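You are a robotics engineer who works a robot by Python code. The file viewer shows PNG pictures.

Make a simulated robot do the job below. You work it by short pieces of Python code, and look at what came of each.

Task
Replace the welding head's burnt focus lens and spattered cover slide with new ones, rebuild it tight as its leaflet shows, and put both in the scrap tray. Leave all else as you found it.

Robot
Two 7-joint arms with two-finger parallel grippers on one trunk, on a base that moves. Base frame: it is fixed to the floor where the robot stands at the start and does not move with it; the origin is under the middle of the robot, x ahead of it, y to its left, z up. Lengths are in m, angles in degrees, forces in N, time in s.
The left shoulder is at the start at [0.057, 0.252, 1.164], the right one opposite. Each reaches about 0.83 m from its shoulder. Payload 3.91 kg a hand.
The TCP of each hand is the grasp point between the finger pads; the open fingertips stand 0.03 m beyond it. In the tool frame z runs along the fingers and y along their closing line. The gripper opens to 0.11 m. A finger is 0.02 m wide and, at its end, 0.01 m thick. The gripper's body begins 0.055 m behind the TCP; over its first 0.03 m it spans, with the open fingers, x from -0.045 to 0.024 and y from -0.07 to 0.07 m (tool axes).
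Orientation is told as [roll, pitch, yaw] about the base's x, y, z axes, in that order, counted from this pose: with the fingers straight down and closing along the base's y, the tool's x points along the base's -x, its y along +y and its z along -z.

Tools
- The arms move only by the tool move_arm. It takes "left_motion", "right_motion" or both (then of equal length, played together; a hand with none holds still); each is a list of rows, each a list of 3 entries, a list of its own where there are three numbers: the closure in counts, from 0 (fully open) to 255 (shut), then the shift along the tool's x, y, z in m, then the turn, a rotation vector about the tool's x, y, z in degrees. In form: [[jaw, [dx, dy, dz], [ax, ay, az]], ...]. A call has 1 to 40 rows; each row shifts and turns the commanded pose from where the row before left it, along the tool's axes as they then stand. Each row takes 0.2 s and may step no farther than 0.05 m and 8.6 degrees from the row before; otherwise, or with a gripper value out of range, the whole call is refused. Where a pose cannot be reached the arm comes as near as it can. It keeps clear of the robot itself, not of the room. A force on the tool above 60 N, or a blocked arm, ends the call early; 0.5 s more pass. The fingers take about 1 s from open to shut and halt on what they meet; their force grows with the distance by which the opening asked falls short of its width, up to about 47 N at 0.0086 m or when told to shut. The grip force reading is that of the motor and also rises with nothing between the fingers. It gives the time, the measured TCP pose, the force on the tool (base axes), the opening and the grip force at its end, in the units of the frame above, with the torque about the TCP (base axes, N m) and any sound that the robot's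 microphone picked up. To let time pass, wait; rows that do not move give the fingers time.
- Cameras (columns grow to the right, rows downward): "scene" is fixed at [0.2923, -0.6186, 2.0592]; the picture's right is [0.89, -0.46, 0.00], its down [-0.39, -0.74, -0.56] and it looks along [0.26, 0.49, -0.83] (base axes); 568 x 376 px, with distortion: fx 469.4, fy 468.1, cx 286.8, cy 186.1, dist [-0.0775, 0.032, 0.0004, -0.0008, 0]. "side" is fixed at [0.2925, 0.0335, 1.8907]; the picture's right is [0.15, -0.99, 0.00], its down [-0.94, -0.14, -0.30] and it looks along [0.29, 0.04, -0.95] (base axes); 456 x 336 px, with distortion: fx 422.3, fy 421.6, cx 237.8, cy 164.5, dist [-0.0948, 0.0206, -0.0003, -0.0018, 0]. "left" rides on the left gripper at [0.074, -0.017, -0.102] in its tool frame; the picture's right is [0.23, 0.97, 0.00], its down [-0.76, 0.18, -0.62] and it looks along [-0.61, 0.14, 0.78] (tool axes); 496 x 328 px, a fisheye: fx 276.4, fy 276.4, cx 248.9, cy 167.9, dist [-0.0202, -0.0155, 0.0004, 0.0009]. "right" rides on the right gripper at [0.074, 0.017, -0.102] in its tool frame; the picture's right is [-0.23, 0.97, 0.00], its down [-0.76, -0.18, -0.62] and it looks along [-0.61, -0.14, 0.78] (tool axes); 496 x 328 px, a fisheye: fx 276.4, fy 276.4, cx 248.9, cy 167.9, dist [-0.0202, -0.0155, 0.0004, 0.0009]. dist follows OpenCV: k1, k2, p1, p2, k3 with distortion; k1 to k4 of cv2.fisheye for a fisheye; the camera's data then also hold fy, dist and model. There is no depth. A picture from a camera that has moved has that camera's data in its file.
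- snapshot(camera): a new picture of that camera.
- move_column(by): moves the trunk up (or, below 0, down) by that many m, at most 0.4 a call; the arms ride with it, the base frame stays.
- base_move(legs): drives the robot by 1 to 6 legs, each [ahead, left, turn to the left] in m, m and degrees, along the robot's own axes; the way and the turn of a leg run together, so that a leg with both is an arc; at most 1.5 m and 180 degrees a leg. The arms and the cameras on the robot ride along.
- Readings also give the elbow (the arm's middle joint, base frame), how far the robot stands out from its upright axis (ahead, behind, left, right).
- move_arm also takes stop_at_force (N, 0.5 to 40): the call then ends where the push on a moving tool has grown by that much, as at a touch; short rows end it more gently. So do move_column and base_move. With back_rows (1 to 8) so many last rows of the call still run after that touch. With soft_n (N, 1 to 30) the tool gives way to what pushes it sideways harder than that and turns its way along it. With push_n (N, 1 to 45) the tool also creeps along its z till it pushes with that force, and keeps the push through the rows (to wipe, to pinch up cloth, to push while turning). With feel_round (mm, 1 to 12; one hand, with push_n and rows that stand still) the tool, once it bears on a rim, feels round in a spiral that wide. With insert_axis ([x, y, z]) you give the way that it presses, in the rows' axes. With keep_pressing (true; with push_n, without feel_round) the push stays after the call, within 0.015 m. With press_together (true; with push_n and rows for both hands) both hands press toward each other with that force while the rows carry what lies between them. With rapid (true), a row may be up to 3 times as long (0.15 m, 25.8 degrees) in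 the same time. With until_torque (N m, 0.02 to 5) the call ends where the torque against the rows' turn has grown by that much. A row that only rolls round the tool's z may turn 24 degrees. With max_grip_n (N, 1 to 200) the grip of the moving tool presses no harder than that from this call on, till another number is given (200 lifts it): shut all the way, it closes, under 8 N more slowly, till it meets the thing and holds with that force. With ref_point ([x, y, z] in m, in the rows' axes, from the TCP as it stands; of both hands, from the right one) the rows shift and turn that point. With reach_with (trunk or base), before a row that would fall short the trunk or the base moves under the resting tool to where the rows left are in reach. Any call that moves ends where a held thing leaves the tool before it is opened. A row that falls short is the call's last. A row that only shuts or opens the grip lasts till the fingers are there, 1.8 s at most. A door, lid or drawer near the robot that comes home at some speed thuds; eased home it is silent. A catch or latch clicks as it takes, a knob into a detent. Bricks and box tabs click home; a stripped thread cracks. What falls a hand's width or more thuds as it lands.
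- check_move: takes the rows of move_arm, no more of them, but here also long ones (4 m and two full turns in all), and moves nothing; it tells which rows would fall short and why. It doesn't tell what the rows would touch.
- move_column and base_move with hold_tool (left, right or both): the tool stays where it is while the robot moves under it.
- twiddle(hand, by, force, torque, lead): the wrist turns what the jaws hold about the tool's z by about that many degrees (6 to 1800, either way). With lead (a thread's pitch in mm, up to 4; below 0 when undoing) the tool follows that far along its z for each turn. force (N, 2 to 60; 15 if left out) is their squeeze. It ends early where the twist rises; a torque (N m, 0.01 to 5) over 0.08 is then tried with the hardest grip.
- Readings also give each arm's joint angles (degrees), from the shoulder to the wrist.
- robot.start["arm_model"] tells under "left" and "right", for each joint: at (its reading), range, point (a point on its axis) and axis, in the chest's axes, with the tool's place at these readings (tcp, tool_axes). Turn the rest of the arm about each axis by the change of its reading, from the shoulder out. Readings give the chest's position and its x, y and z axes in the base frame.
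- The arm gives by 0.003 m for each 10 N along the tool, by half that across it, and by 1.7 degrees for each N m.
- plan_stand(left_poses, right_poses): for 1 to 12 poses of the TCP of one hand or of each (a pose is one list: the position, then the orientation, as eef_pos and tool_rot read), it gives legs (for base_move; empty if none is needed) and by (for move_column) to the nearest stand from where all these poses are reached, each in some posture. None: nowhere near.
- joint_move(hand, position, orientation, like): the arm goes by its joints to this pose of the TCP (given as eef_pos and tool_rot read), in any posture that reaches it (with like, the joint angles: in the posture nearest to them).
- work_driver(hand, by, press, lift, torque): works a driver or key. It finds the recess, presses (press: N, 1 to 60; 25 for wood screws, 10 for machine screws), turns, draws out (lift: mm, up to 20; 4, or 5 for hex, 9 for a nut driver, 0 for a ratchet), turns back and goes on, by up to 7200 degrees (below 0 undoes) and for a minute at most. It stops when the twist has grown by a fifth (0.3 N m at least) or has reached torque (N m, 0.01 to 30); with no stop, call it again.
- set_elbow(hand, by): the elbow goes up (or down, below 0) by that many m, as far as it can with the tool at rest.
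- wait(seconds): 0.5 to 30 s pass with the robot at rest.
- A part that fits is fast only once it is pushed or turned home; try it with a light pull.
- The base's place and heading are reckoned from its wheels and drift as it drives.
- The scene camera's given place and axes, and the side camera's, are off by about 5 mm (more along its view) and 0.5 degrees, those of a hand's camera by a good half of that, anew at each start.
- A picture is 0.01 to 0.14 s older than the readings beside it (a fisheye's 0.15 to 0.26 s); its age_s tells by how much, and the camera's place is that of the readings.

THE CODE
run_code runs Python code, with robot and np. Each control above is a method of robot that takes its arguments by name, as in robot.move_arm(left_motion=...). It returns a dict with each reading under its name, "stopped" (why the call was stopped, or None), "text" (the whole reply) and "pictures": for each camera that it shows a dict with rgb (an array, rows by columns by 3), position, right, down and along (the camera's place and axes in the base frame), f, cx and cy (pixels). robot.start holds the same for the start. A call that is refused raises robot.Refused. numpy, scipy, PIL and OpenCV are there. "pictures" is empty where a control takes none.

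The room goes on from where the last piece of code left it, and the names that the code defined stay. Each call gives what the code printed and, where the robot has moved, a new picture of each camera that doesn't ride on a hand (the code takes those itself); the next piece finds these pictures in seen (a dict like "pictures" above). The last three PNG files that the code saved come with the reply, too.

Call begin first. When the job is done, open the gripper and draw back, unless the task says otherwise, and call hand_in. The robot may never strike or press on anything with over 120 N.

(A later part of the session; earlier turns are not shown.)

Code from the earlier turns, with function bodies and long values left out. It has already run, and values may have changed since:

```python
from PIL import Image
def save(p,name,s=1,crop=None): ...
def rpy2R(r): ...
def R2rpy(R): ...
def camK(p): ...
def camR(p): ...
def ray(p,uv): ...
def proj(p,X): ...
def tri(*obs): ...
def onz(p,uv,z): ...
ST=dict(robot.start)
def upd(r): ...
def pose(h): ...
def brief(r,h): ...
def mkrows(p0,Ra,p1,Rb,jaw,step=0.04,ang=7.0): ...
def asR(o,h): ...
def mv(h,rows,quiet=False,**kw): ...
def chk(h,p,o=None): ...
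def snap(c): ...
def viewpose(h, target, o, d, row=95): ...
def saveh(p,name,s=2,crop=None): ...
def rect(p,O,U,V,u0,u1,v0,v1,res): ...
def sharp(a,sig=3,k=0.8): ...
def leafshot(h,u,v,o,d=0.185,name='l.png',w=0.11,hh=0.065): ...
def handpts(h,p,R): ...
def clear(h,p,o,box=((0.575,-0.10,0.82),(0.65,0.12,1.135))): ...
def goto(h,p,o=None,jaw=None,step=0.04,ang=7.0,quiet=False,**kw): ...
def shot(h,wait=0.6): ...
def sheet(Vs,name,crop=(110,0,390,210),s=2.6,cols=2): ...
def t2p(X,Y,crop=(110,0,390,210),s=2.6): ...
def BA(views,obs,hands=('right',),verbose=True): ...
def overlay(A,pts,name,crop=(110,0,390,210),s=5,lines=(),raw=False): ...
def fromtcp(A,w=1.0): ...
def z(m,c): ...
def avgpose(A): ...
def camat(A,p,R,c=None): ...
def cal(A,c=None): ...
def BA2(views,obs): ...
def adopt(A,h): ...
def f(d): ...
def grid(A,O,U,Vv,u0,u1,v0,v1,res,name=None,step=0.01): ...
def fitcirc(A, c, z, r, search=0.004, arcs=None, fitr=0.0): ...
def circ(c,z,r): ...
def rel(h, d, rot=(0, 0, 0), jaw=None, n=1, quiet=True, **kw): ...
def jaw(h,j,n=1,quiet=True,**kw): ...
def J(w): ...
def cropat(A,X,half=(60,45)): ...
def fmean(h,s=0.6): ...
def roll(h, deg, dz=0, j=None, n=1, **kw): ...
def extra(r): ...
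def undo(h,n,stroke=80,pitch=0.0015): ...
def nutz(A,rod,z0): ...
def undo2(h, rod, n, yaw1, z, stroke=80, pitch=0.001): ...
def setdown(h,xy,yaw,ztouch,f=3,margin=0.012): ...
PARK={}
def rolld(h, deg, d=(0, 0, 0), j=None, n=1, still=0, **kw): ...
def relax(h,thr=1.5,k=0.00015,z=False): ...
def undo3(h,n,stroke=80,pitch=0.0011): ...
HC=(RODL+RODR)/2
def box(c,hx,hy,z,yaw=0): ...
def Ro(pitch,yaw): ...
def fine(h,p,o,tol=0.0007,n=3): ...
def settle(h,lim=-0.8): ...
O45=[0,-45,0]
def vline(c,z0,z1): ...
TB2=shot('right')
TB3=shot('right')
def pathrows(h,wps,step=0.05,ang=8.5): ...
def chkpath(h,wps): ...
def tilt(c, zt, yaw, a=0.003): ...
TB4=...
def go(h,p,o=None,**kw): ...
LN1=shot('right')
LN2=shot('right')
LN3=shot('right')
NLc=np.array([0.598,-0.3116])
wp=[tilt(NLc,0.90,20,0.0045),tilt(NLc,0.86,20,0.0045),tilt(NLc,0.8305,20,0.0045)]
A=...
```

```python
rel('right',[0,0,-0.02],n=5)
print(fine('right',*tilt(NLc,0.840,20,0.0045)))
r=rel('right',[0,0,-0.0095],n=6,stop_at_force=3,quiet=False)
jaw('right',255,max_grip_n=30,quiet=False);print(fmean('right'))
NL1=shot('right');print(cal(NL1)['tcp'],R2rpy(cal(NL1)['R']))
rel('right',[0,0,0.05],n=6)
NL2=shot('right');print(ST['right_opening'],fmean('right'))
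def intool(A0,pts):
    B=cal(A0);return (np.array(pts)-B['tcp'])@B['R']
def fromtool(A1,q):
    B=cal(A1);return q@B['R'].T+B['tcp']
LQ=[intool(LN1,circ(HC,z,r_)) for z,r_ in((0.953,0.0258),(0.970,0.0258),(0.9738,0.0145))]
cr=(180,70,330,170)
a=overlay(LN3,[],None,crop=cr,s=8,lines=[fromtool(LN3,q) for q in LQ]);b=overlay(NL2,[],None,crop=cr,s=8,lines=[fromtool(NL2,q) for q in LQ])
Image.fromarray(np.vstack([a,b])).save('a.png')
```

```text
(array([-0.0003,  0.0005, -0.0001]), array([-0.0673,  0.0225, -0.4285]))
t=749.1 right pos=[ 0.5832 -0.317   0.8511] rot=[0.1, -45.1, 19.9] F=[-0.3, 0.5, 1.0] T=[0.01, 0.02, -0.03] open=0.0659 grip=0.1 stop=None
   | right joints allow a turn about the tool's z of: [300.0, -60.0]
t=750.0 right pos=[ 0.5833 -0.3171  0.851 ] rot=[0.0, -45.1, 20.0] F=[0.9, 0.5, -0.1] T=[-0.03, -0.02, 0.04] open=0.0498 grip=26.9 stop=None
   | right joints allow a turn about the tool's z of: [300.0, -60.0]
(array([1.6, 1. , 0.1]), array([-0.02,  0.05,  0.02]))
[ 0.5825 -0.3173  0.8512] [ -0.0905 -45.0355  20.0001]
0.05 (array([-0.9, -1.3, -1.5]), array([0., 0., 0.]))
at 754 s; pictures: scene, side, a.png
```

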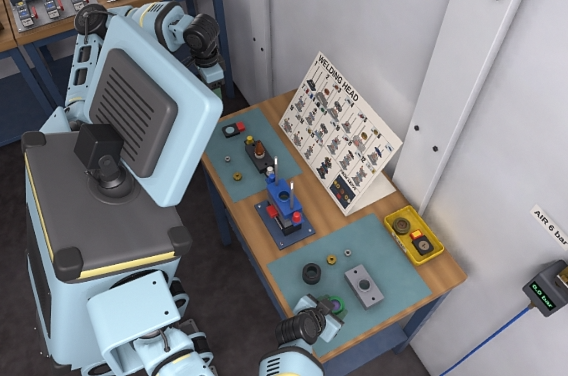

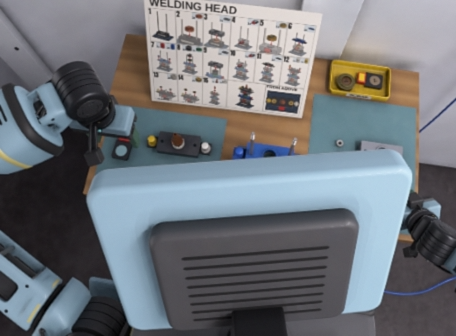

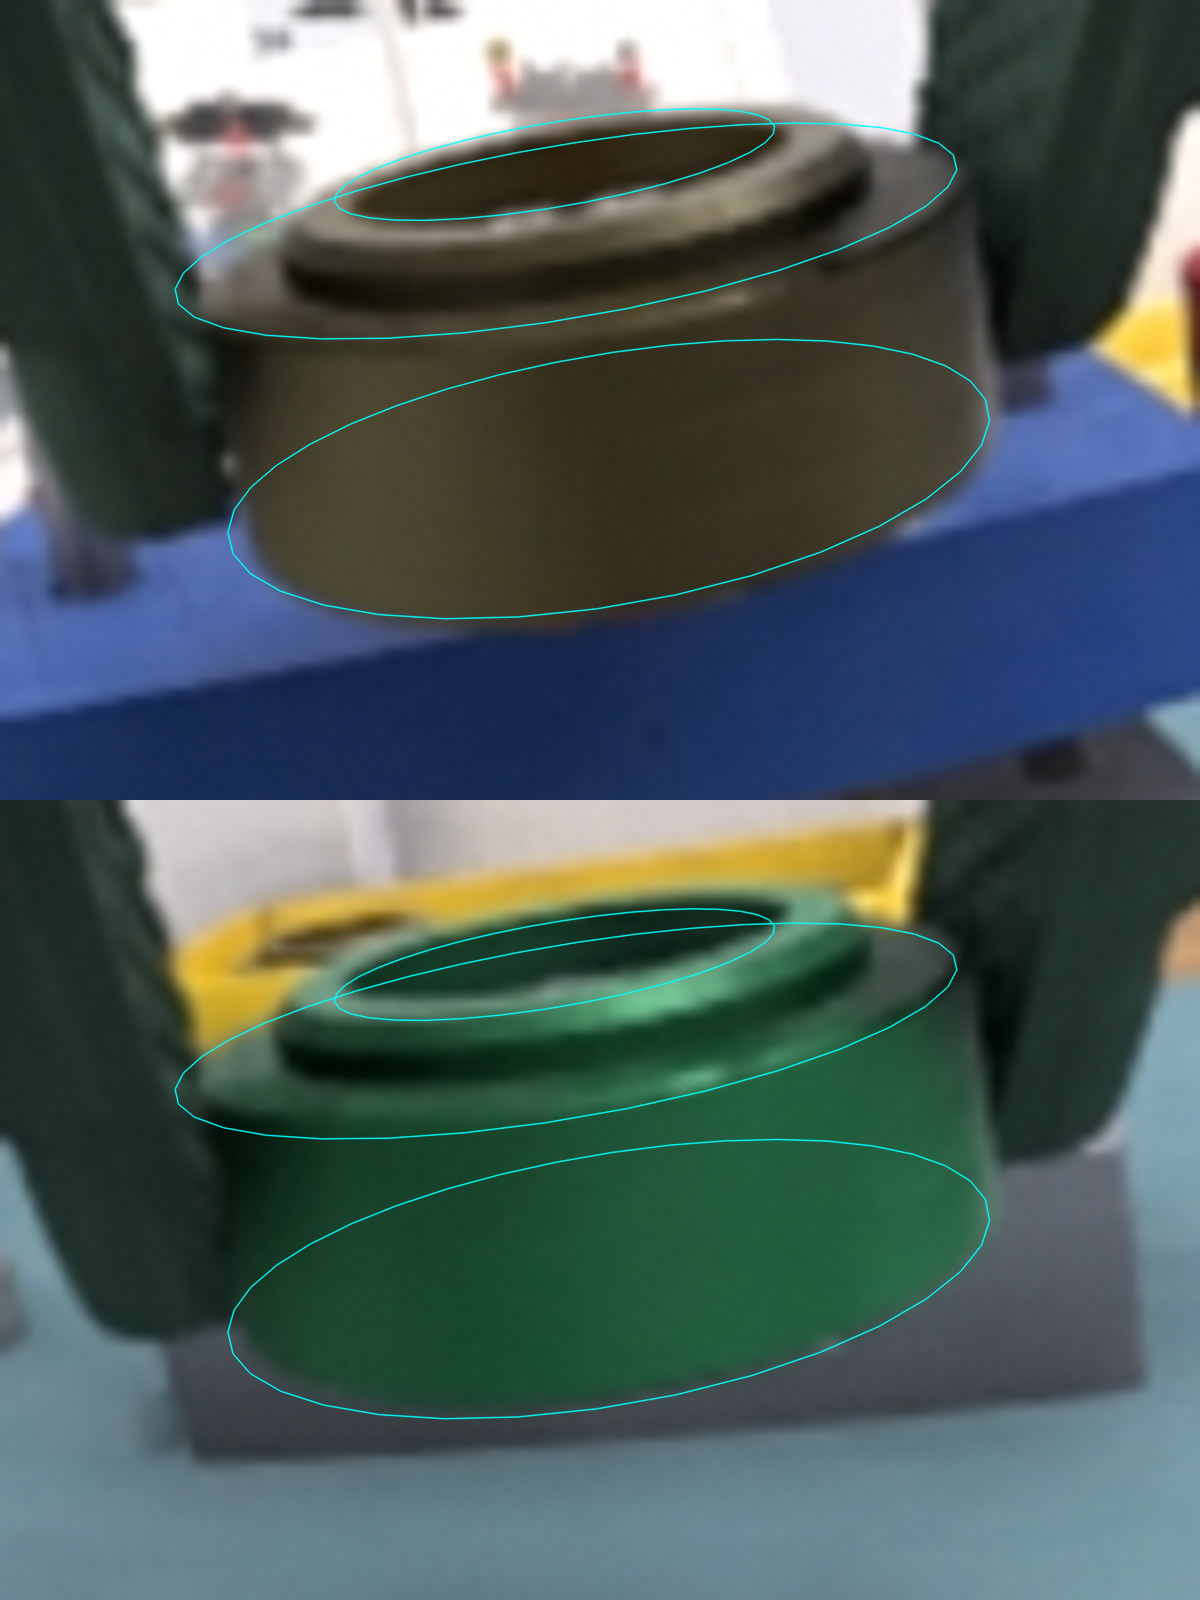

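```python
wp=[([0.585,-0.25,0.93],[0,-45,20]),([0.585,-0.17,0.96],[0,-45,20]),([0.555,-0.09,0.998],[0,-45,10]),([0.55,-0.04,1.0],O45),([0.552,0.0062,0.998],O45)]
if chkpath('right',wp):
    for p,o in wp: go('right',p,o,step=0.03)
    print(fine('right',[0.555,0.0062,0.996],O45))
    go('right',[0.6035,0.0062,0.995],O45,step=0.005,stop_at_force=4)
    print(fine('right',[0.6035,0.0063,0.9935],O45,tol=0.0005))
    NL3=shot('right');print(cal(NL3)['tcp'],R2rpy(cal(NL3)['R']),cal(LN2)['tcp'],R2rpy(cal(LN2)['R']))
    cr=(150,30,370,170)
    a=overlay(LN2,[],None,crop=cr,s=5.5,lines=[circ(HC,0.9525,0.0188),box(HC,0.0278,0.055,0.9525)]);b=overlay(NL3,[],None,crop=cr,s=5.5,lines=[circ(HC,0.9525,0.0188),box(HC,0.0278,0.055,0.9525)])
    Image.fromarray(np.vstack([a,b])).save('a.png')
```

```text
[2, 4, 6, 8, 9] every row is in reach
(array([-0.0004, -0.0008, -0.0005]), array([ 0.2574, -0.1933,  0.0236]))
(array([ 0.0004,  0.0007, -0.0001]), array([-0.0684,  0.0247,  0.1341]))
[0.6052 0.0079 0.9933] [ -0.4255 -45.054    0.5349] [0.6038 0.0068 0.9947] [ -0.3129 -44.6942  -0.1243]
at 768 s; pictures: scene, side, a.png
```

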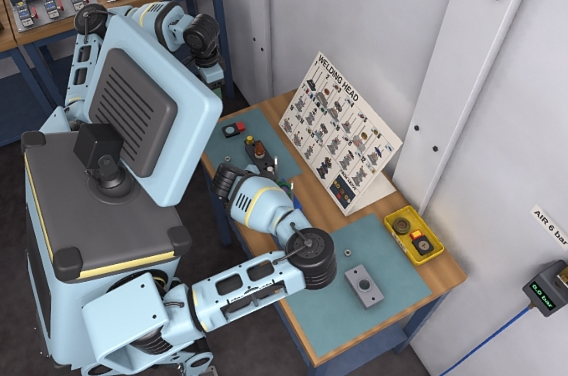

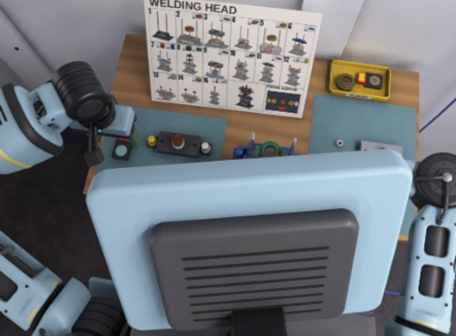

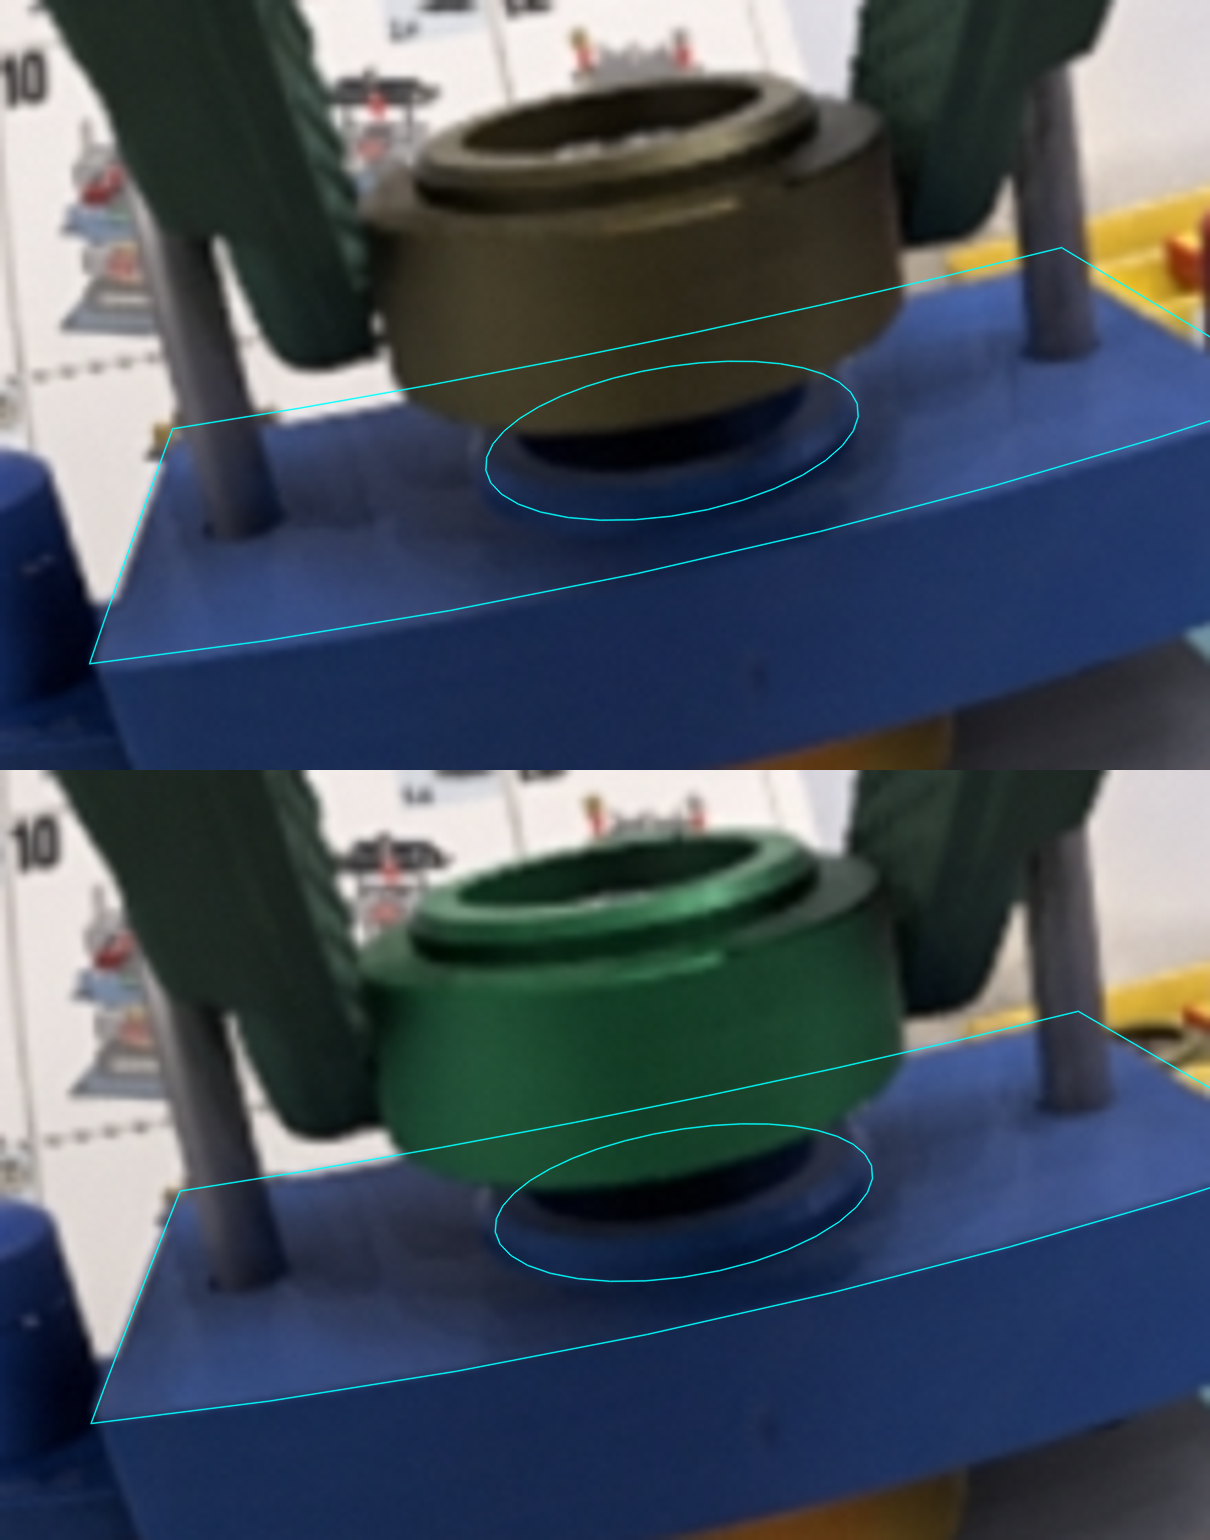

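```python
rel('right',[-0.0014,-0.0014,-0.003],n=2);A=shot('right');print(cal(A)['tcp'])
r=rel('right',[0,0,-0.012],n=12,stop_at_force=4,quiet=False)
NL4=shot('right');print(cal(NL4)['tcp'],fmean('right'))
a=overlay(LN1,[],None,crop=cr,s=5.5);b=overlay(NL4,[],None,crop=cr,s=5.5)
Image.fromarray(np.vstack([a,b])).save('a.png')
```

```text
[0.6042 0.0066 0.9904]
t=772.5 right pos=[0.6029 0.0066 0.9808] rot=[-0.5, -45.1, 0.5] F=[0.1, 0.2, 0.4] T=[0.02, 0.03, 0.0] open=0.05 grip=26.3 stop=stopped in row 12 (right hand): the force on the tool changed by as much as was asked; the commanded pose now lies on the row's line, as far along as the tool got
   | right joints allow a turn about the tool's z of: [270.0, -130.0]
   | stopped in row 12 (right hand): the force on the tool changed by as much as was asked; the commanded pose now lies on the row's line, as far along as the tool got
[0.6031 0.0067 0.981 ] (array([0.2, 0.2, 0.1]), array([-0.01,  0.  ,  0.  ]))
at 774 s; pictures: scene, side, a.png
```

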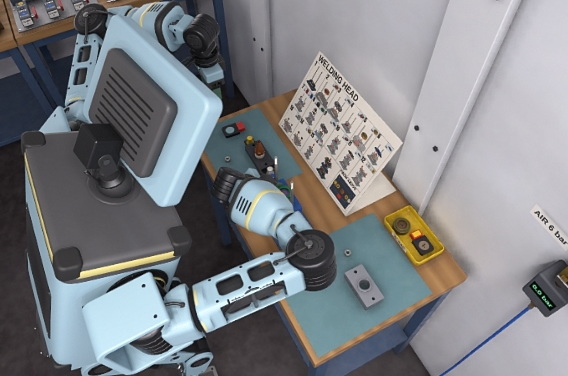

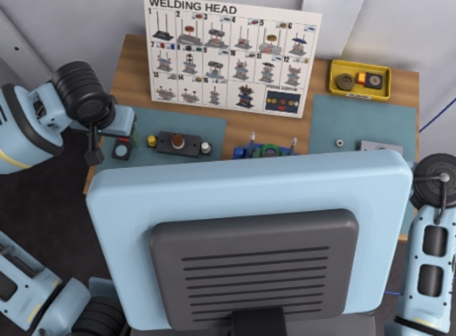

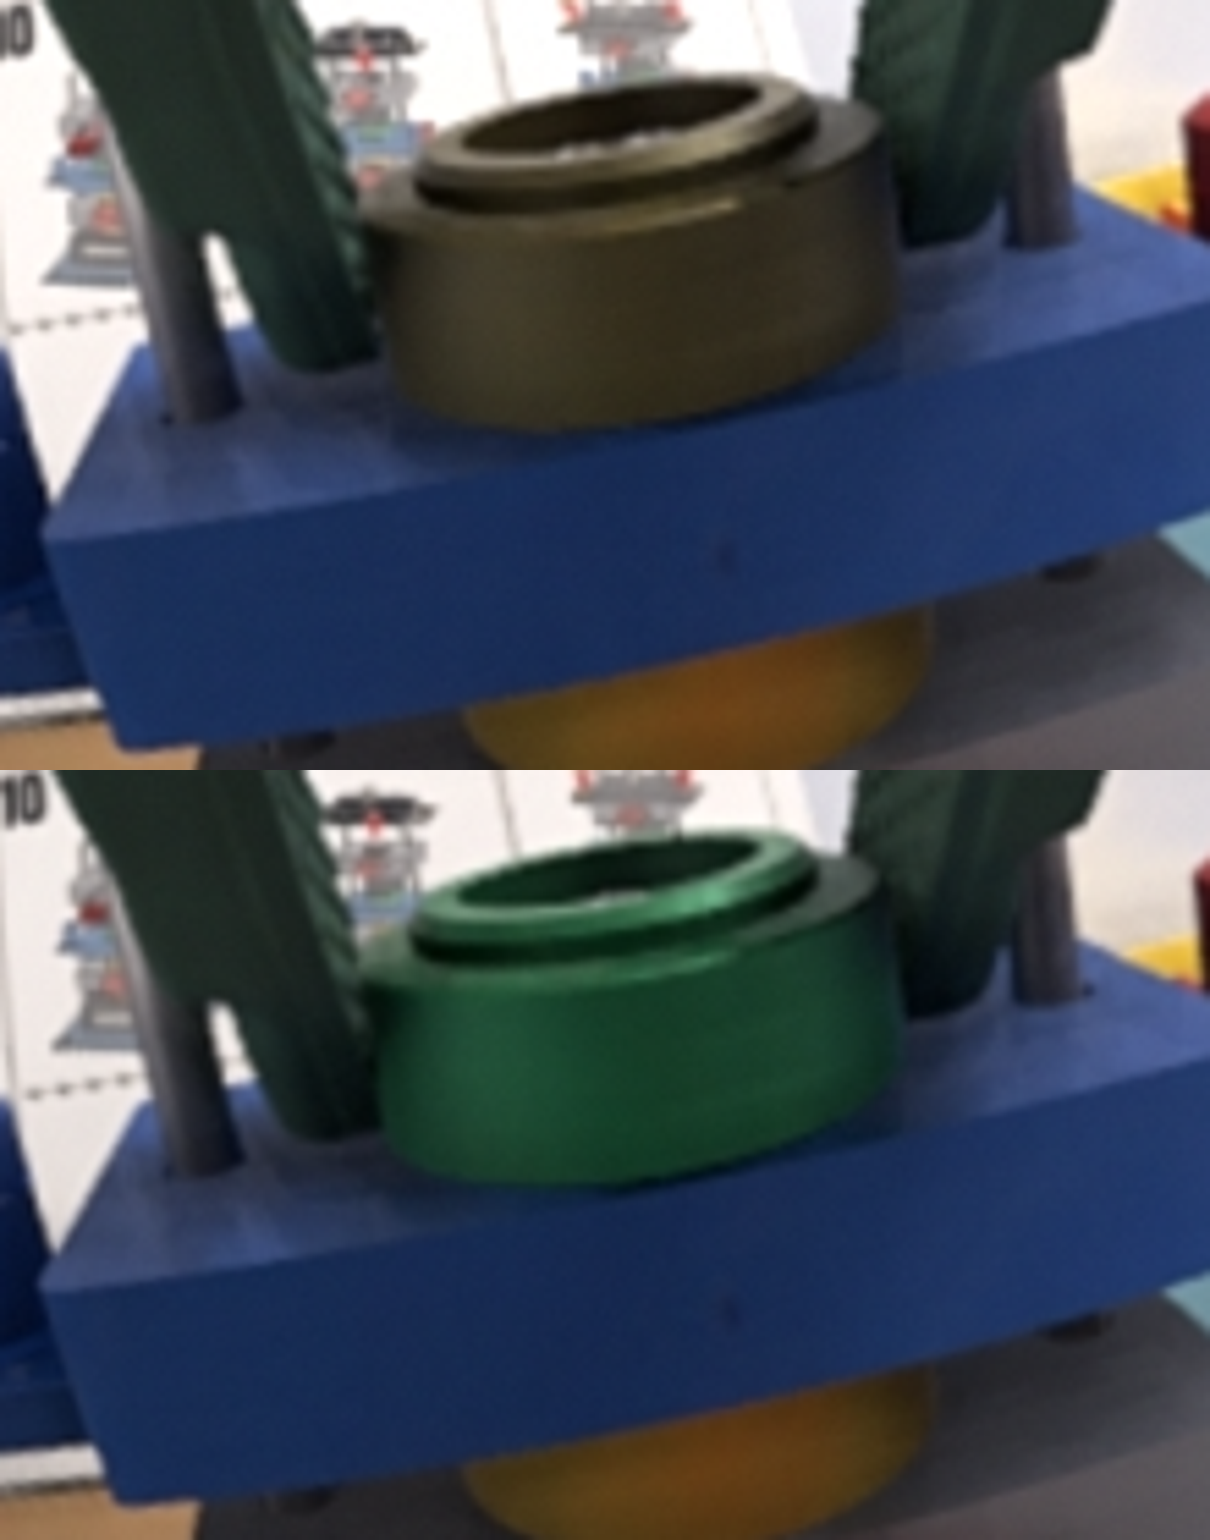

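```python
jaw('right',J(0.057),n=2,quiet=False);NL5=shot('right')
rel('right',[0,0,0.004],n=2)
r=rel('right',[-0.05,0,0.008],n=10,stop_at_force=4,quiet=False)
NL6=shot('right')
pt,_=PARK['tube'];OT=[0,-45,20];print(pt)
wp=[([0.55,-0.04,1.0],O45),([0.555,-0.09,0.995],[0,-45,10]),([0.585,-0.17,0.96],OT),(pt+[0,0,0.06],OT),(pt+[0,0,0.012],OT)]
if chkpath('right',wp):
    for p,o in wp[:-1]: go('right',p,o,jaw=J(0.066))
    print(fine('right',*wp[-2]))
    A=shot('right')
    TQ=[intool(TB4,circ(pt[:2]+0.0183*np.array([np.cos(np.radians(20)),np.sin(np.radians(20))]),z,0.026)) for z in(0.8225,0.8545)]
    a=overlay(A,[],None,crop=(130,0,390,210),s=2.8,lines=[fromtool(TB4,q) for q in TQ])
    b=overlay(NL6,[],None,crop=(130,0,390,210),s=2.8,lines=[circ(HC,z,0.0258) for z in(0.9525,0.9695)])
    Image.fromarray(np.hstack([b,a])).save('a.png')
```

```text
t=774.5 right pos=[0.603  0.0065 0.9808] rot=[-0.3, -44.9, 0.5] F=[0.3, -0.3, -0.7] T=[0.01, -0.02, 0.01] open=0.0567 grip=0.1 stop=None
   | right joints allow a turn about the tool's z of: [270.0, -130.0]
t=778.2 right pos=[0.5555 0.0062 0.9917] rot=[-0.3, -45.0, 0.4] F=[0.2, 0.4, -0.6] T=[0.0, 0.03, 0.02] open=0.0567 grip=0.0 stop=None
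   | right joints allow a turn about the tool's z of: [250.0, -130.0]
[ 0.5855 -0.196   0.855 ]
[1, 3, 5, 7, 8] every row is in reach
(array([0.0018, 0.0009, 0.    ]), array([-0.1066, -0.1604, -0.1414]))
at 786 s; pictures: scene, side, a.png
```

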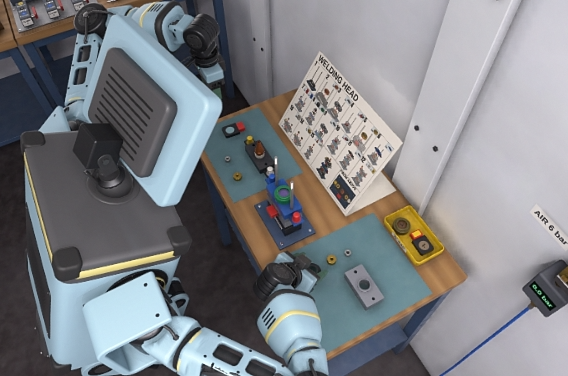

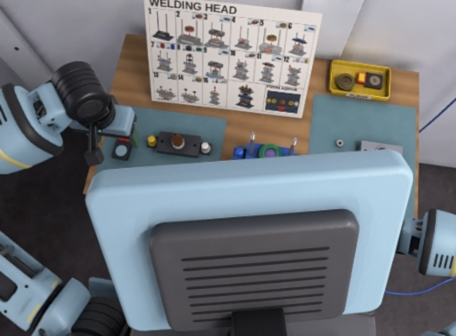

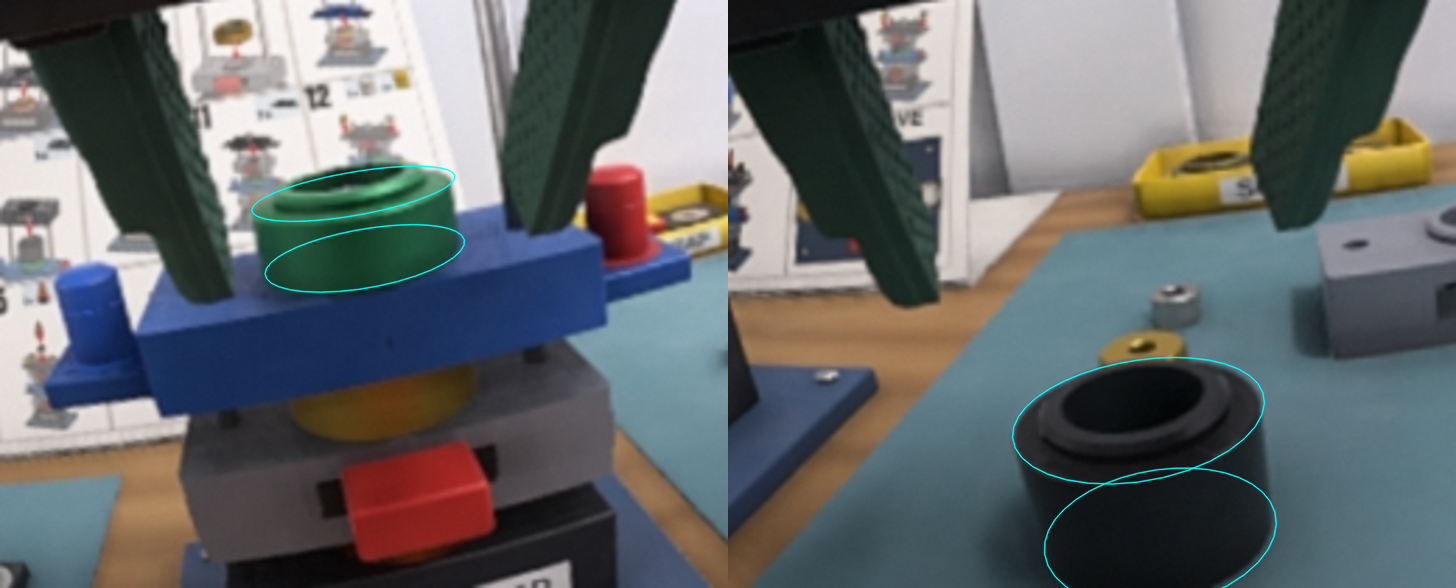

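```python
go('right',pt+[0,0,0.008],OT,step=0.012);print(fine('right',pt+[0,0,0.008],OT))
r=rel('right',[0,0,-0.008],n=4,stop_at_force=3,quiet=False)
jaw('right',255,max_grip_n=30,quiet=False)
TB7=shot('right');print(cal(TB7)['tcp'],R2rpy(cal(TB7)['R']))
rel('right',[0,0,0.05],n=6)
wp=[([0.585,-0.17,0.96],[0,-45,20]),([0.555,-0.09,1.0],[0,-45,10]),([0.55,-0.04,1.015],O45),([0.552,0.0062,1.016],O45)]
if chkpath('right',wp):
    for p,o in wp: go('right',p,o,step=0.03)
    print(fine('right',[0.555,0.0062,1.016],O45))
    go('right',[0.6016,0.0062,1.0152],O45,step=0.005,stop_at_force=4)
    TB8=shot('right');print(cal(TB8)['tcp'],R2rpy(cal(TB8)['R']),cal(TB3)['tcp'],R2rpy(cal(TB3)['R']))
    cr=(150,30,370,190)
    a=overlay(TB3,[],None,crop=cr,s=5);b=overlay(TB8,[],None,crop=cr,s=5)
    Image.fromarray(np.vstack([a,b])).save('a.png')
```

```text
(array([ 0.0007, -0.0003,  0.0005]), array([ 0.006 , -0.2225, -0.1845]))
t=791.1 right pos=[ 0.584  -0.1948  0.8535] rot=[0.1, -44.8, 20.1] F=[-1.0, 0.0, 0.4] T=[-0.01, 0.02, 0.01] open=0.0657 grip=0.0 stop=None
   | right joints allow a turn about the tool's z of: [350.0, -50.0]
t=792.2 right pos=[ 0.5842 -0.1949  0.8543] rot=[0.0, -44.8, 20.2] F=[-0.4, 0.2, 0.3] T=[-0.03, -0.01, 0.0] open=0.0517 grip=27.2 stop=None
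   | right joints allow a turn about the tool's z of: [350.0, -50.0]
[ 0.5842 -0.1947  0.855 ] [ -0.0804 -44.8656  20.2219]
[2, 4, 6, 7] every row is in reach
(array([-0.0007,  0.0005,  0.0004]), array([-0.0712, -0.098 , -0.1296]))
[0.601  0.0066 1.0158] [ -0.3546 -45.3066  -0.0673] [0.6016 0.0062 1.0152] [ -0.2146 -45.1972   0.4018]
at 805 s; pictures: scene, side, a.png
```

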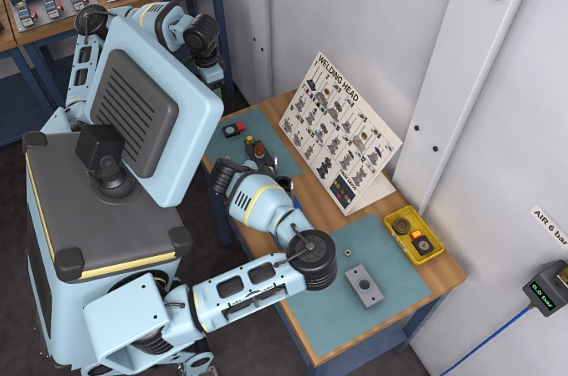

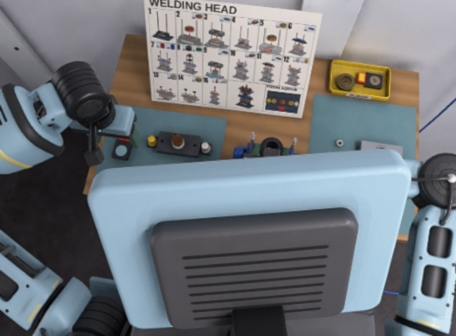

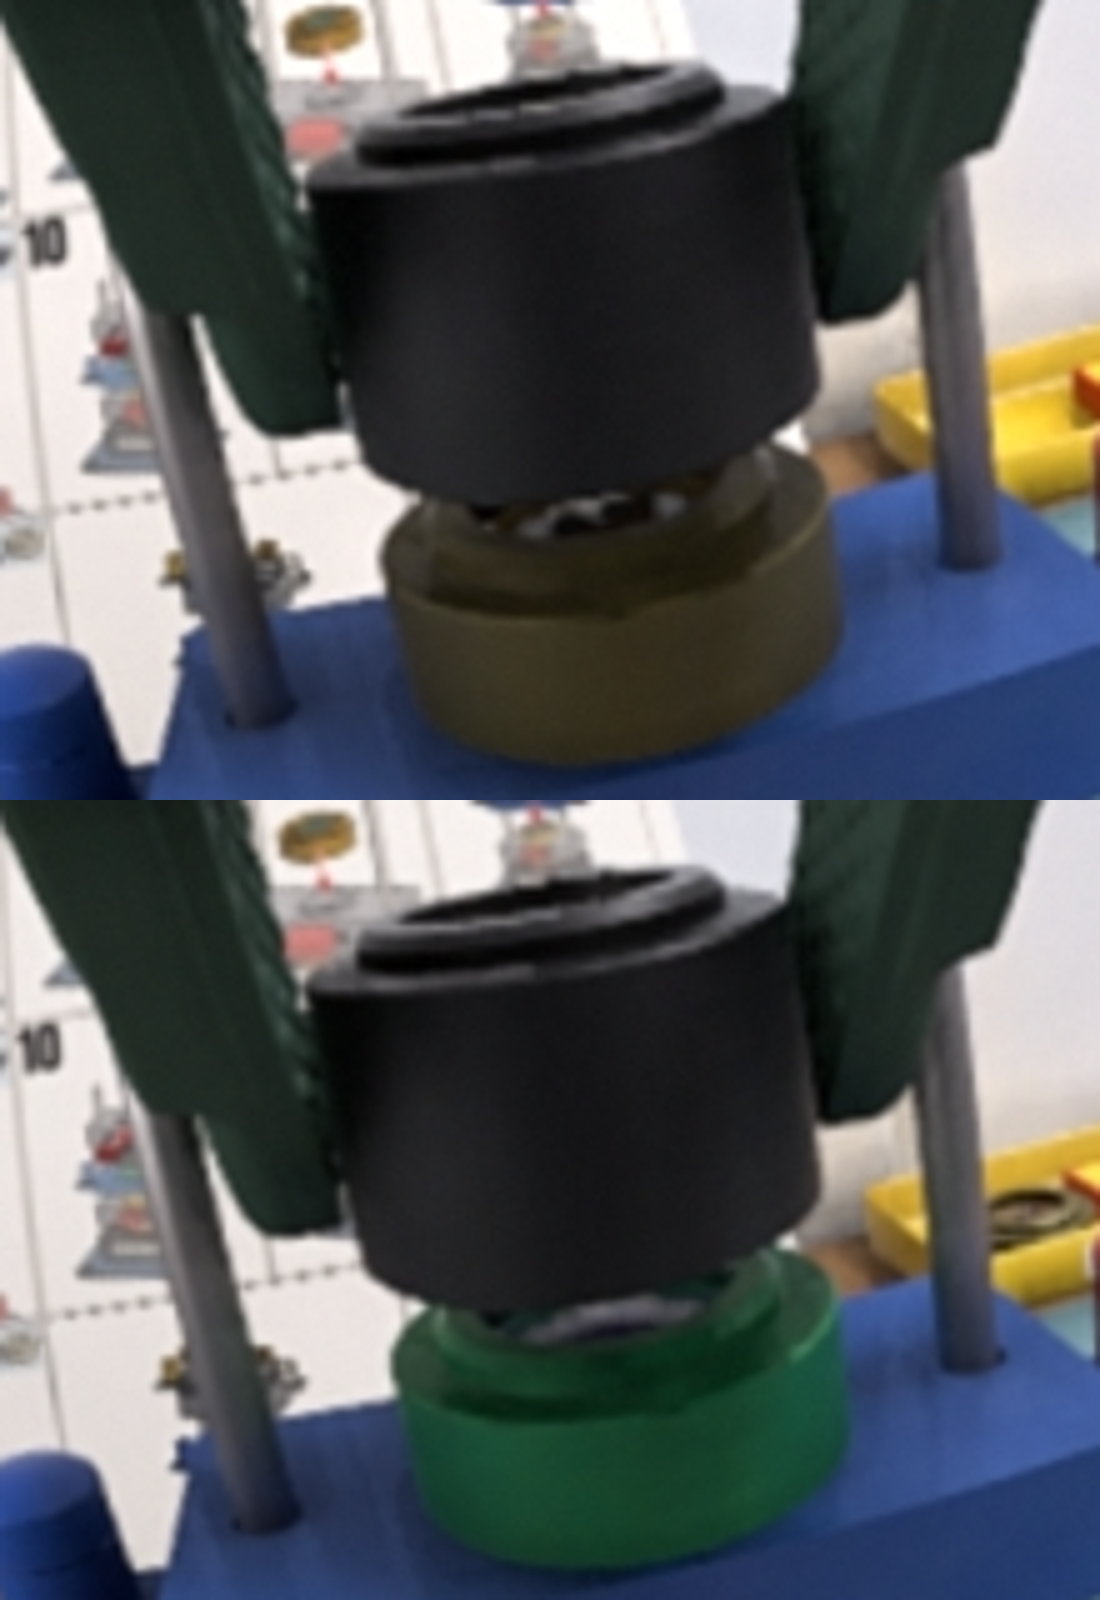

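```python
rel('right',[0,-0.0006,-0.004],n=2)
r=rel('right',[0,0,-0.013],n=13,stop_at_force=4,quiet=False)
TB9=shot('right');print(cal(TB9)['tcp'],fmean('right'))
a=overlay(TB2,[],None,crop=cr,s=5);b=overlay(TB9,[],None,crop=cr,s=5)
Image.fromarray(np.vstack([a,b])).save('a.png')
```

```text
t=808.4 right pos=[0.5991 0.0056 1.0068] rot=[-0.4, -45.5, -0.1] F=[-0.1, -0.2, 1.0] T=[-0.02, -0.03, 0.0] open=0.0513 grip=27.3 stop=stopped in row 9 (right hand): the force on the tool changed by as much as was asked; the commanded pose now lies on the row's line, as far along as the tool got
   | right joints allow a turn about the tool's z of: [270.0, -130.0]
   | stopped in row 9 (right hand): the force on the tool changed by as much as was asked; the commanded pose now lies on the row's line, as far along as the tool got
[0.5993 0.0054 1.0073] (array([-0.5, -0.4, -0.4]), array([ 0.05, -0.07, -0.02]))
at 810 s; pictures: scene, side, a.png
```

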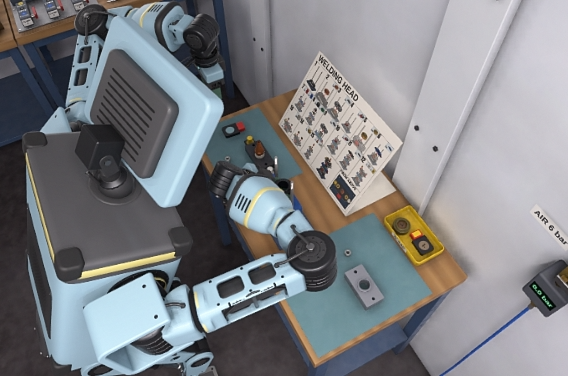

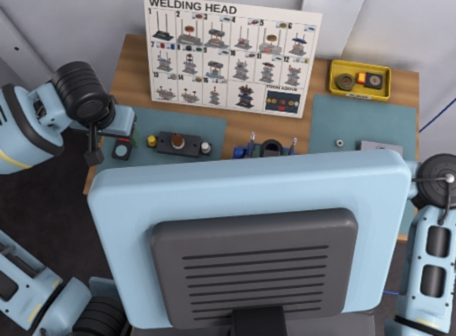

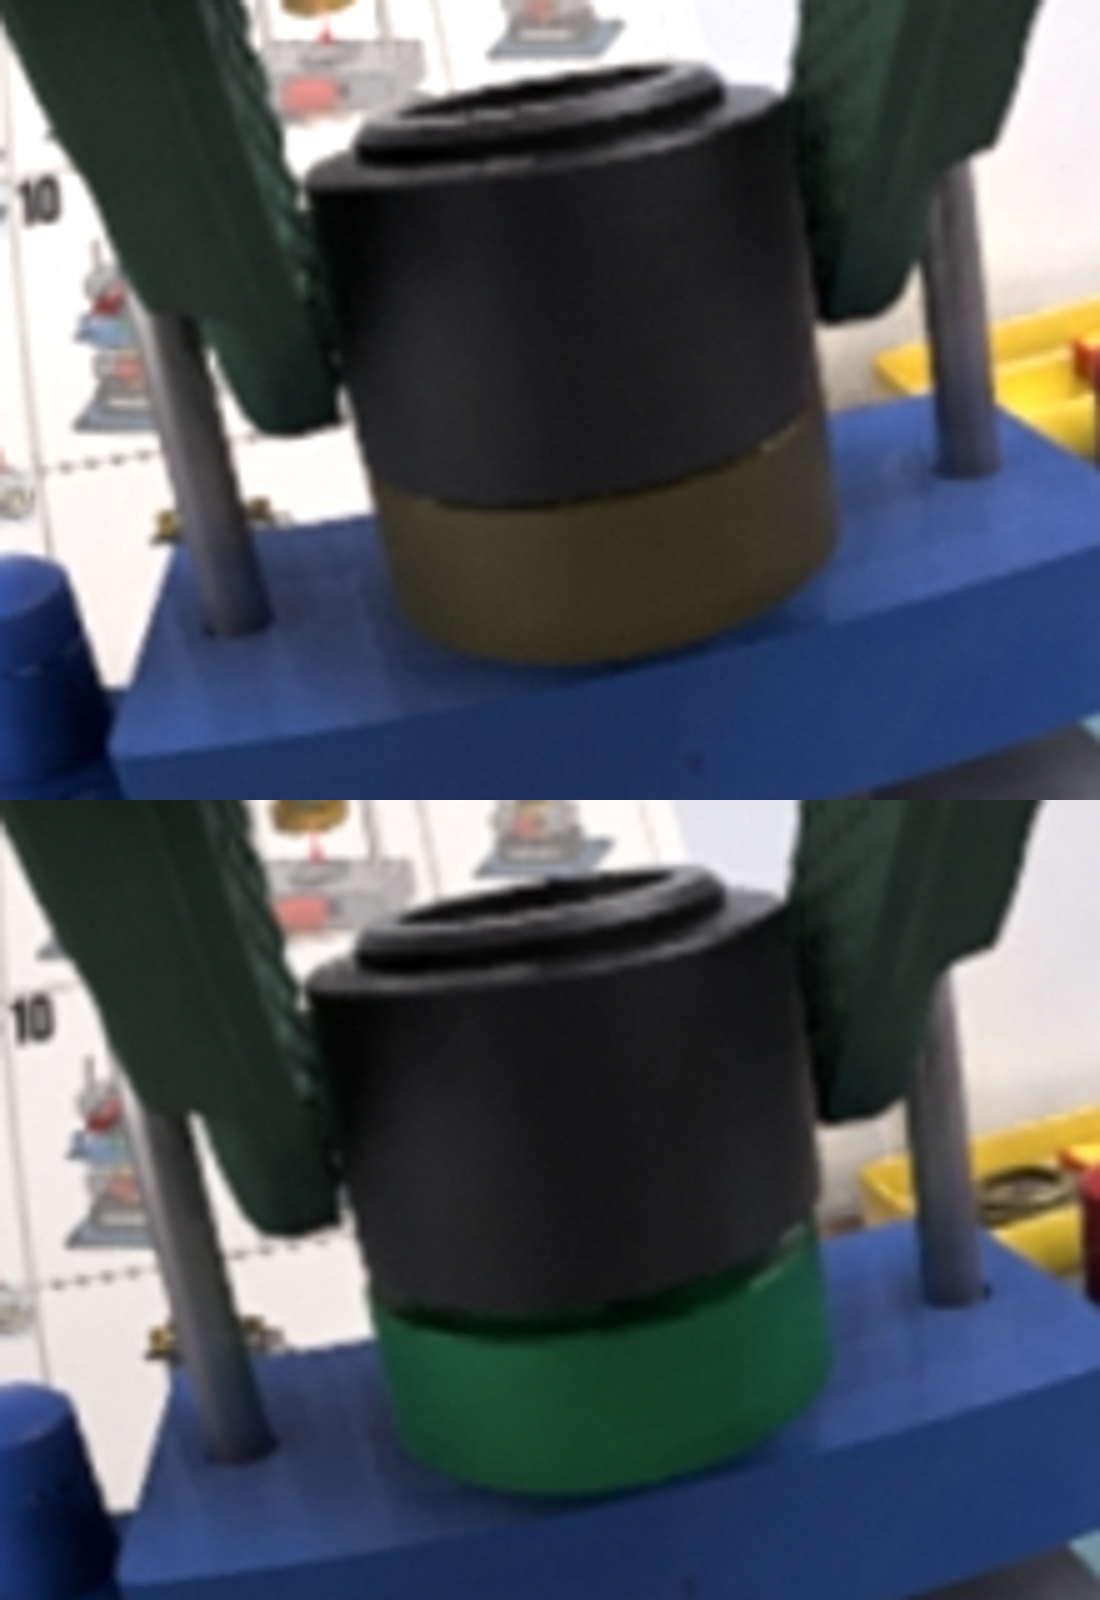

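```python
rel('right',[0,0,0.001]);rel('right',[0.0025,0.0008,0]);A=shot('right');print(cal(A)['tcp'])
r=rel('right',[0,0,-0.009],n=9,stop_at_force=4,quiet=False)
TB9=shot('right');print(cal(TB9)['tcp'],fmean('right'))
a=overlay(TB2,[],None,crop=cr,s=5);b=overlay(TB9,[],None,crop=cr,s=5)
Image.fromarray(np.vstack([a,b])).save('a.png')
```

```text
[0.6017 0.0057 1.0073]
t=813.3 right pos=[0.6025 0.0072 1.0035] rot=[-0.3, -45.3, 0.0] F=[0.3, -0.3, 0.8] T=[0.01, 0.05, -0.02] open=0.0513 grip=27.4 stop=stopped in row 8 (right hand): the force on the tool changed by as much as was asked; the commanded pose now lies on the row's line, as far along as the tool got
   | right joints allow a turn about the tool's z of: [270.0, -130.0]
   | stopped in row 8 (right hand): the force on the tool changed by as much as was asked; the commanded pose now lies on the row's line, as far along as the tool got
[0.6023 0.0065 1.0037] (array([-0.2, -0.1, -0.6]), array([ 0.  ,  0.04, -0.04]))
at 815 s; pictures: scene, side, a.png
```

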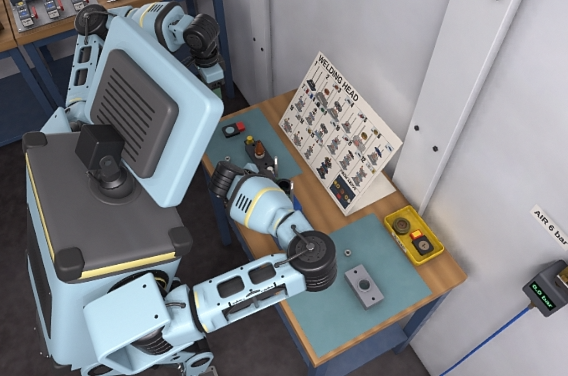

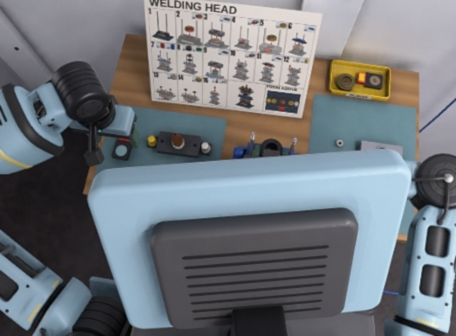

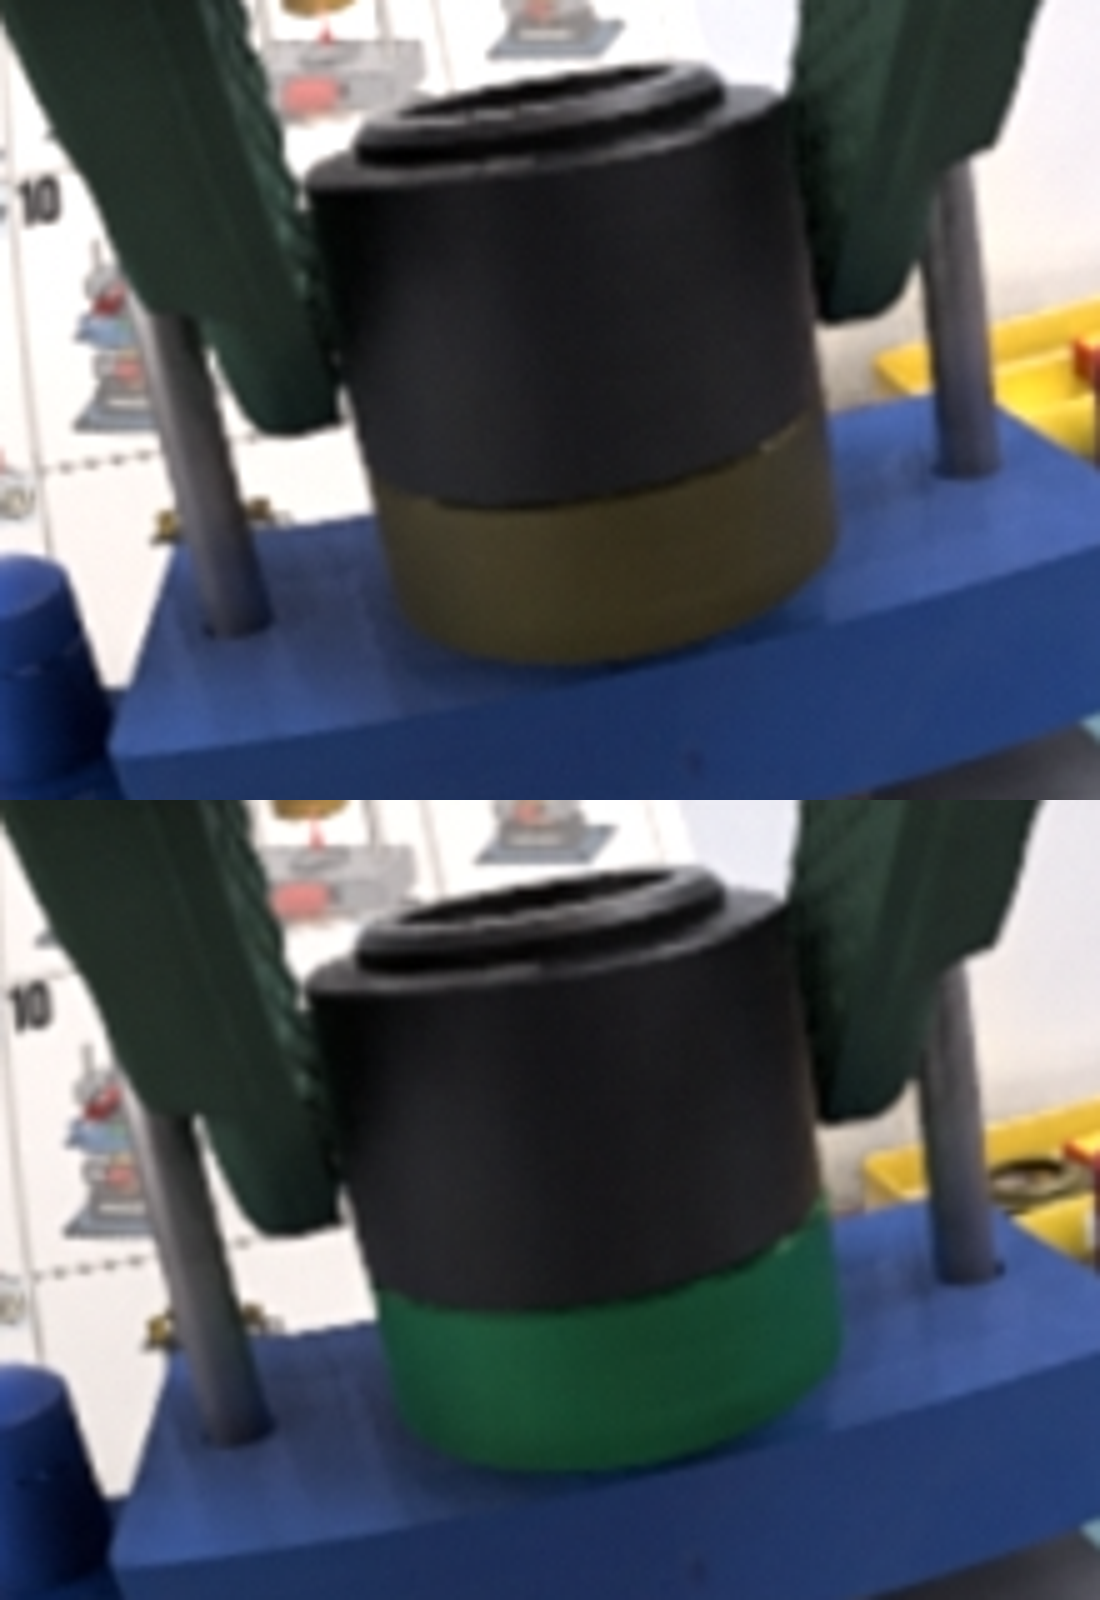

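```python
jaw('right',J(0.057),n=2,quiet=False)
r=rel('right',[-0.048,0,0.02],n=10,stop_at_force=4,quiet=False)
TB10=shot('right')
b=overlay(TB10,[],None,crop=(130,0,390,210),s=2.8,lines=[circ(HC,z,0.0258) for z in(0.9525,0.9695,1.0015)])
ph,_=PARK['hs'];OH=[0,0,-90]
wp=[([0.55,-0.03,1.06],[0,-35,0]),([0.58,-0.17,1.08],[0,-5,0]),([0.68,-0.28,1.02],[0,0,-70]),(ph+[0,0,0.06],OH),(ph,OH)]
if chkpath('right',wp):
    for p,o in wp[:-1]: go('right',p,o,jaw=J(0.075))
    print(fine('right',*wp[-2]),ST['right_joint angles'])
    A=shot('right')
    hl=[fitcirc(A,ph[:2]+[0,s*0.044],0.851,0.0042,search=0.004,fitr=0.0005) for s in(1,-1)];print(hl,ph)
    a=overlay(A,[],None,crop=(130,0,390,210),s=2.8,lines=[circ(c,0.851,c[2]) for c in hl]+[box(ph,0.0278,0.055,0.851)])
    Image.fromarray(np.hstack([b,a])).save('a.png')
```

```text
t=815.3 right pos=[0.6025 0.0072 1.0035] rot=[-0.3, -45.3, 0.0] F=[-0.2, 0.1, -0.1] T=[0.04, 0.01, -0.01] open=0.0573 grip=0.0 stop=None
   | right joints allow a turn about the tool's z of: [270.0, -130.0]
t=817.8 right pos=[0.5552 0.0066 1.0226] rot=[-0.2, -45.3, 0.0] F=[-0.1, -0.1, -0.4] T=[-0.03, 0.01, 0.02] open=0.0573 grip=0.0 stop=None
   | right joints allow a turn about the tool's z of: [250.0, -130.0]
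[2, 6, 15, 18, 20] every row is in reach
(array([-0.0003,  0.0004, -0.0006]), array([ 0.1169, -0.1338, -0.0111])) [109.8, 44.9, -91.8, 85.0, -92.9, 84.8, -49.6]
[array([ 0.7086, -0.2473,  0.0042]), array([ 0.7088, -0.3331,  0.004 ])] [ 0.708  -0.2905  0.8564]
at 828 s; pictures: scene, side, a.png
```

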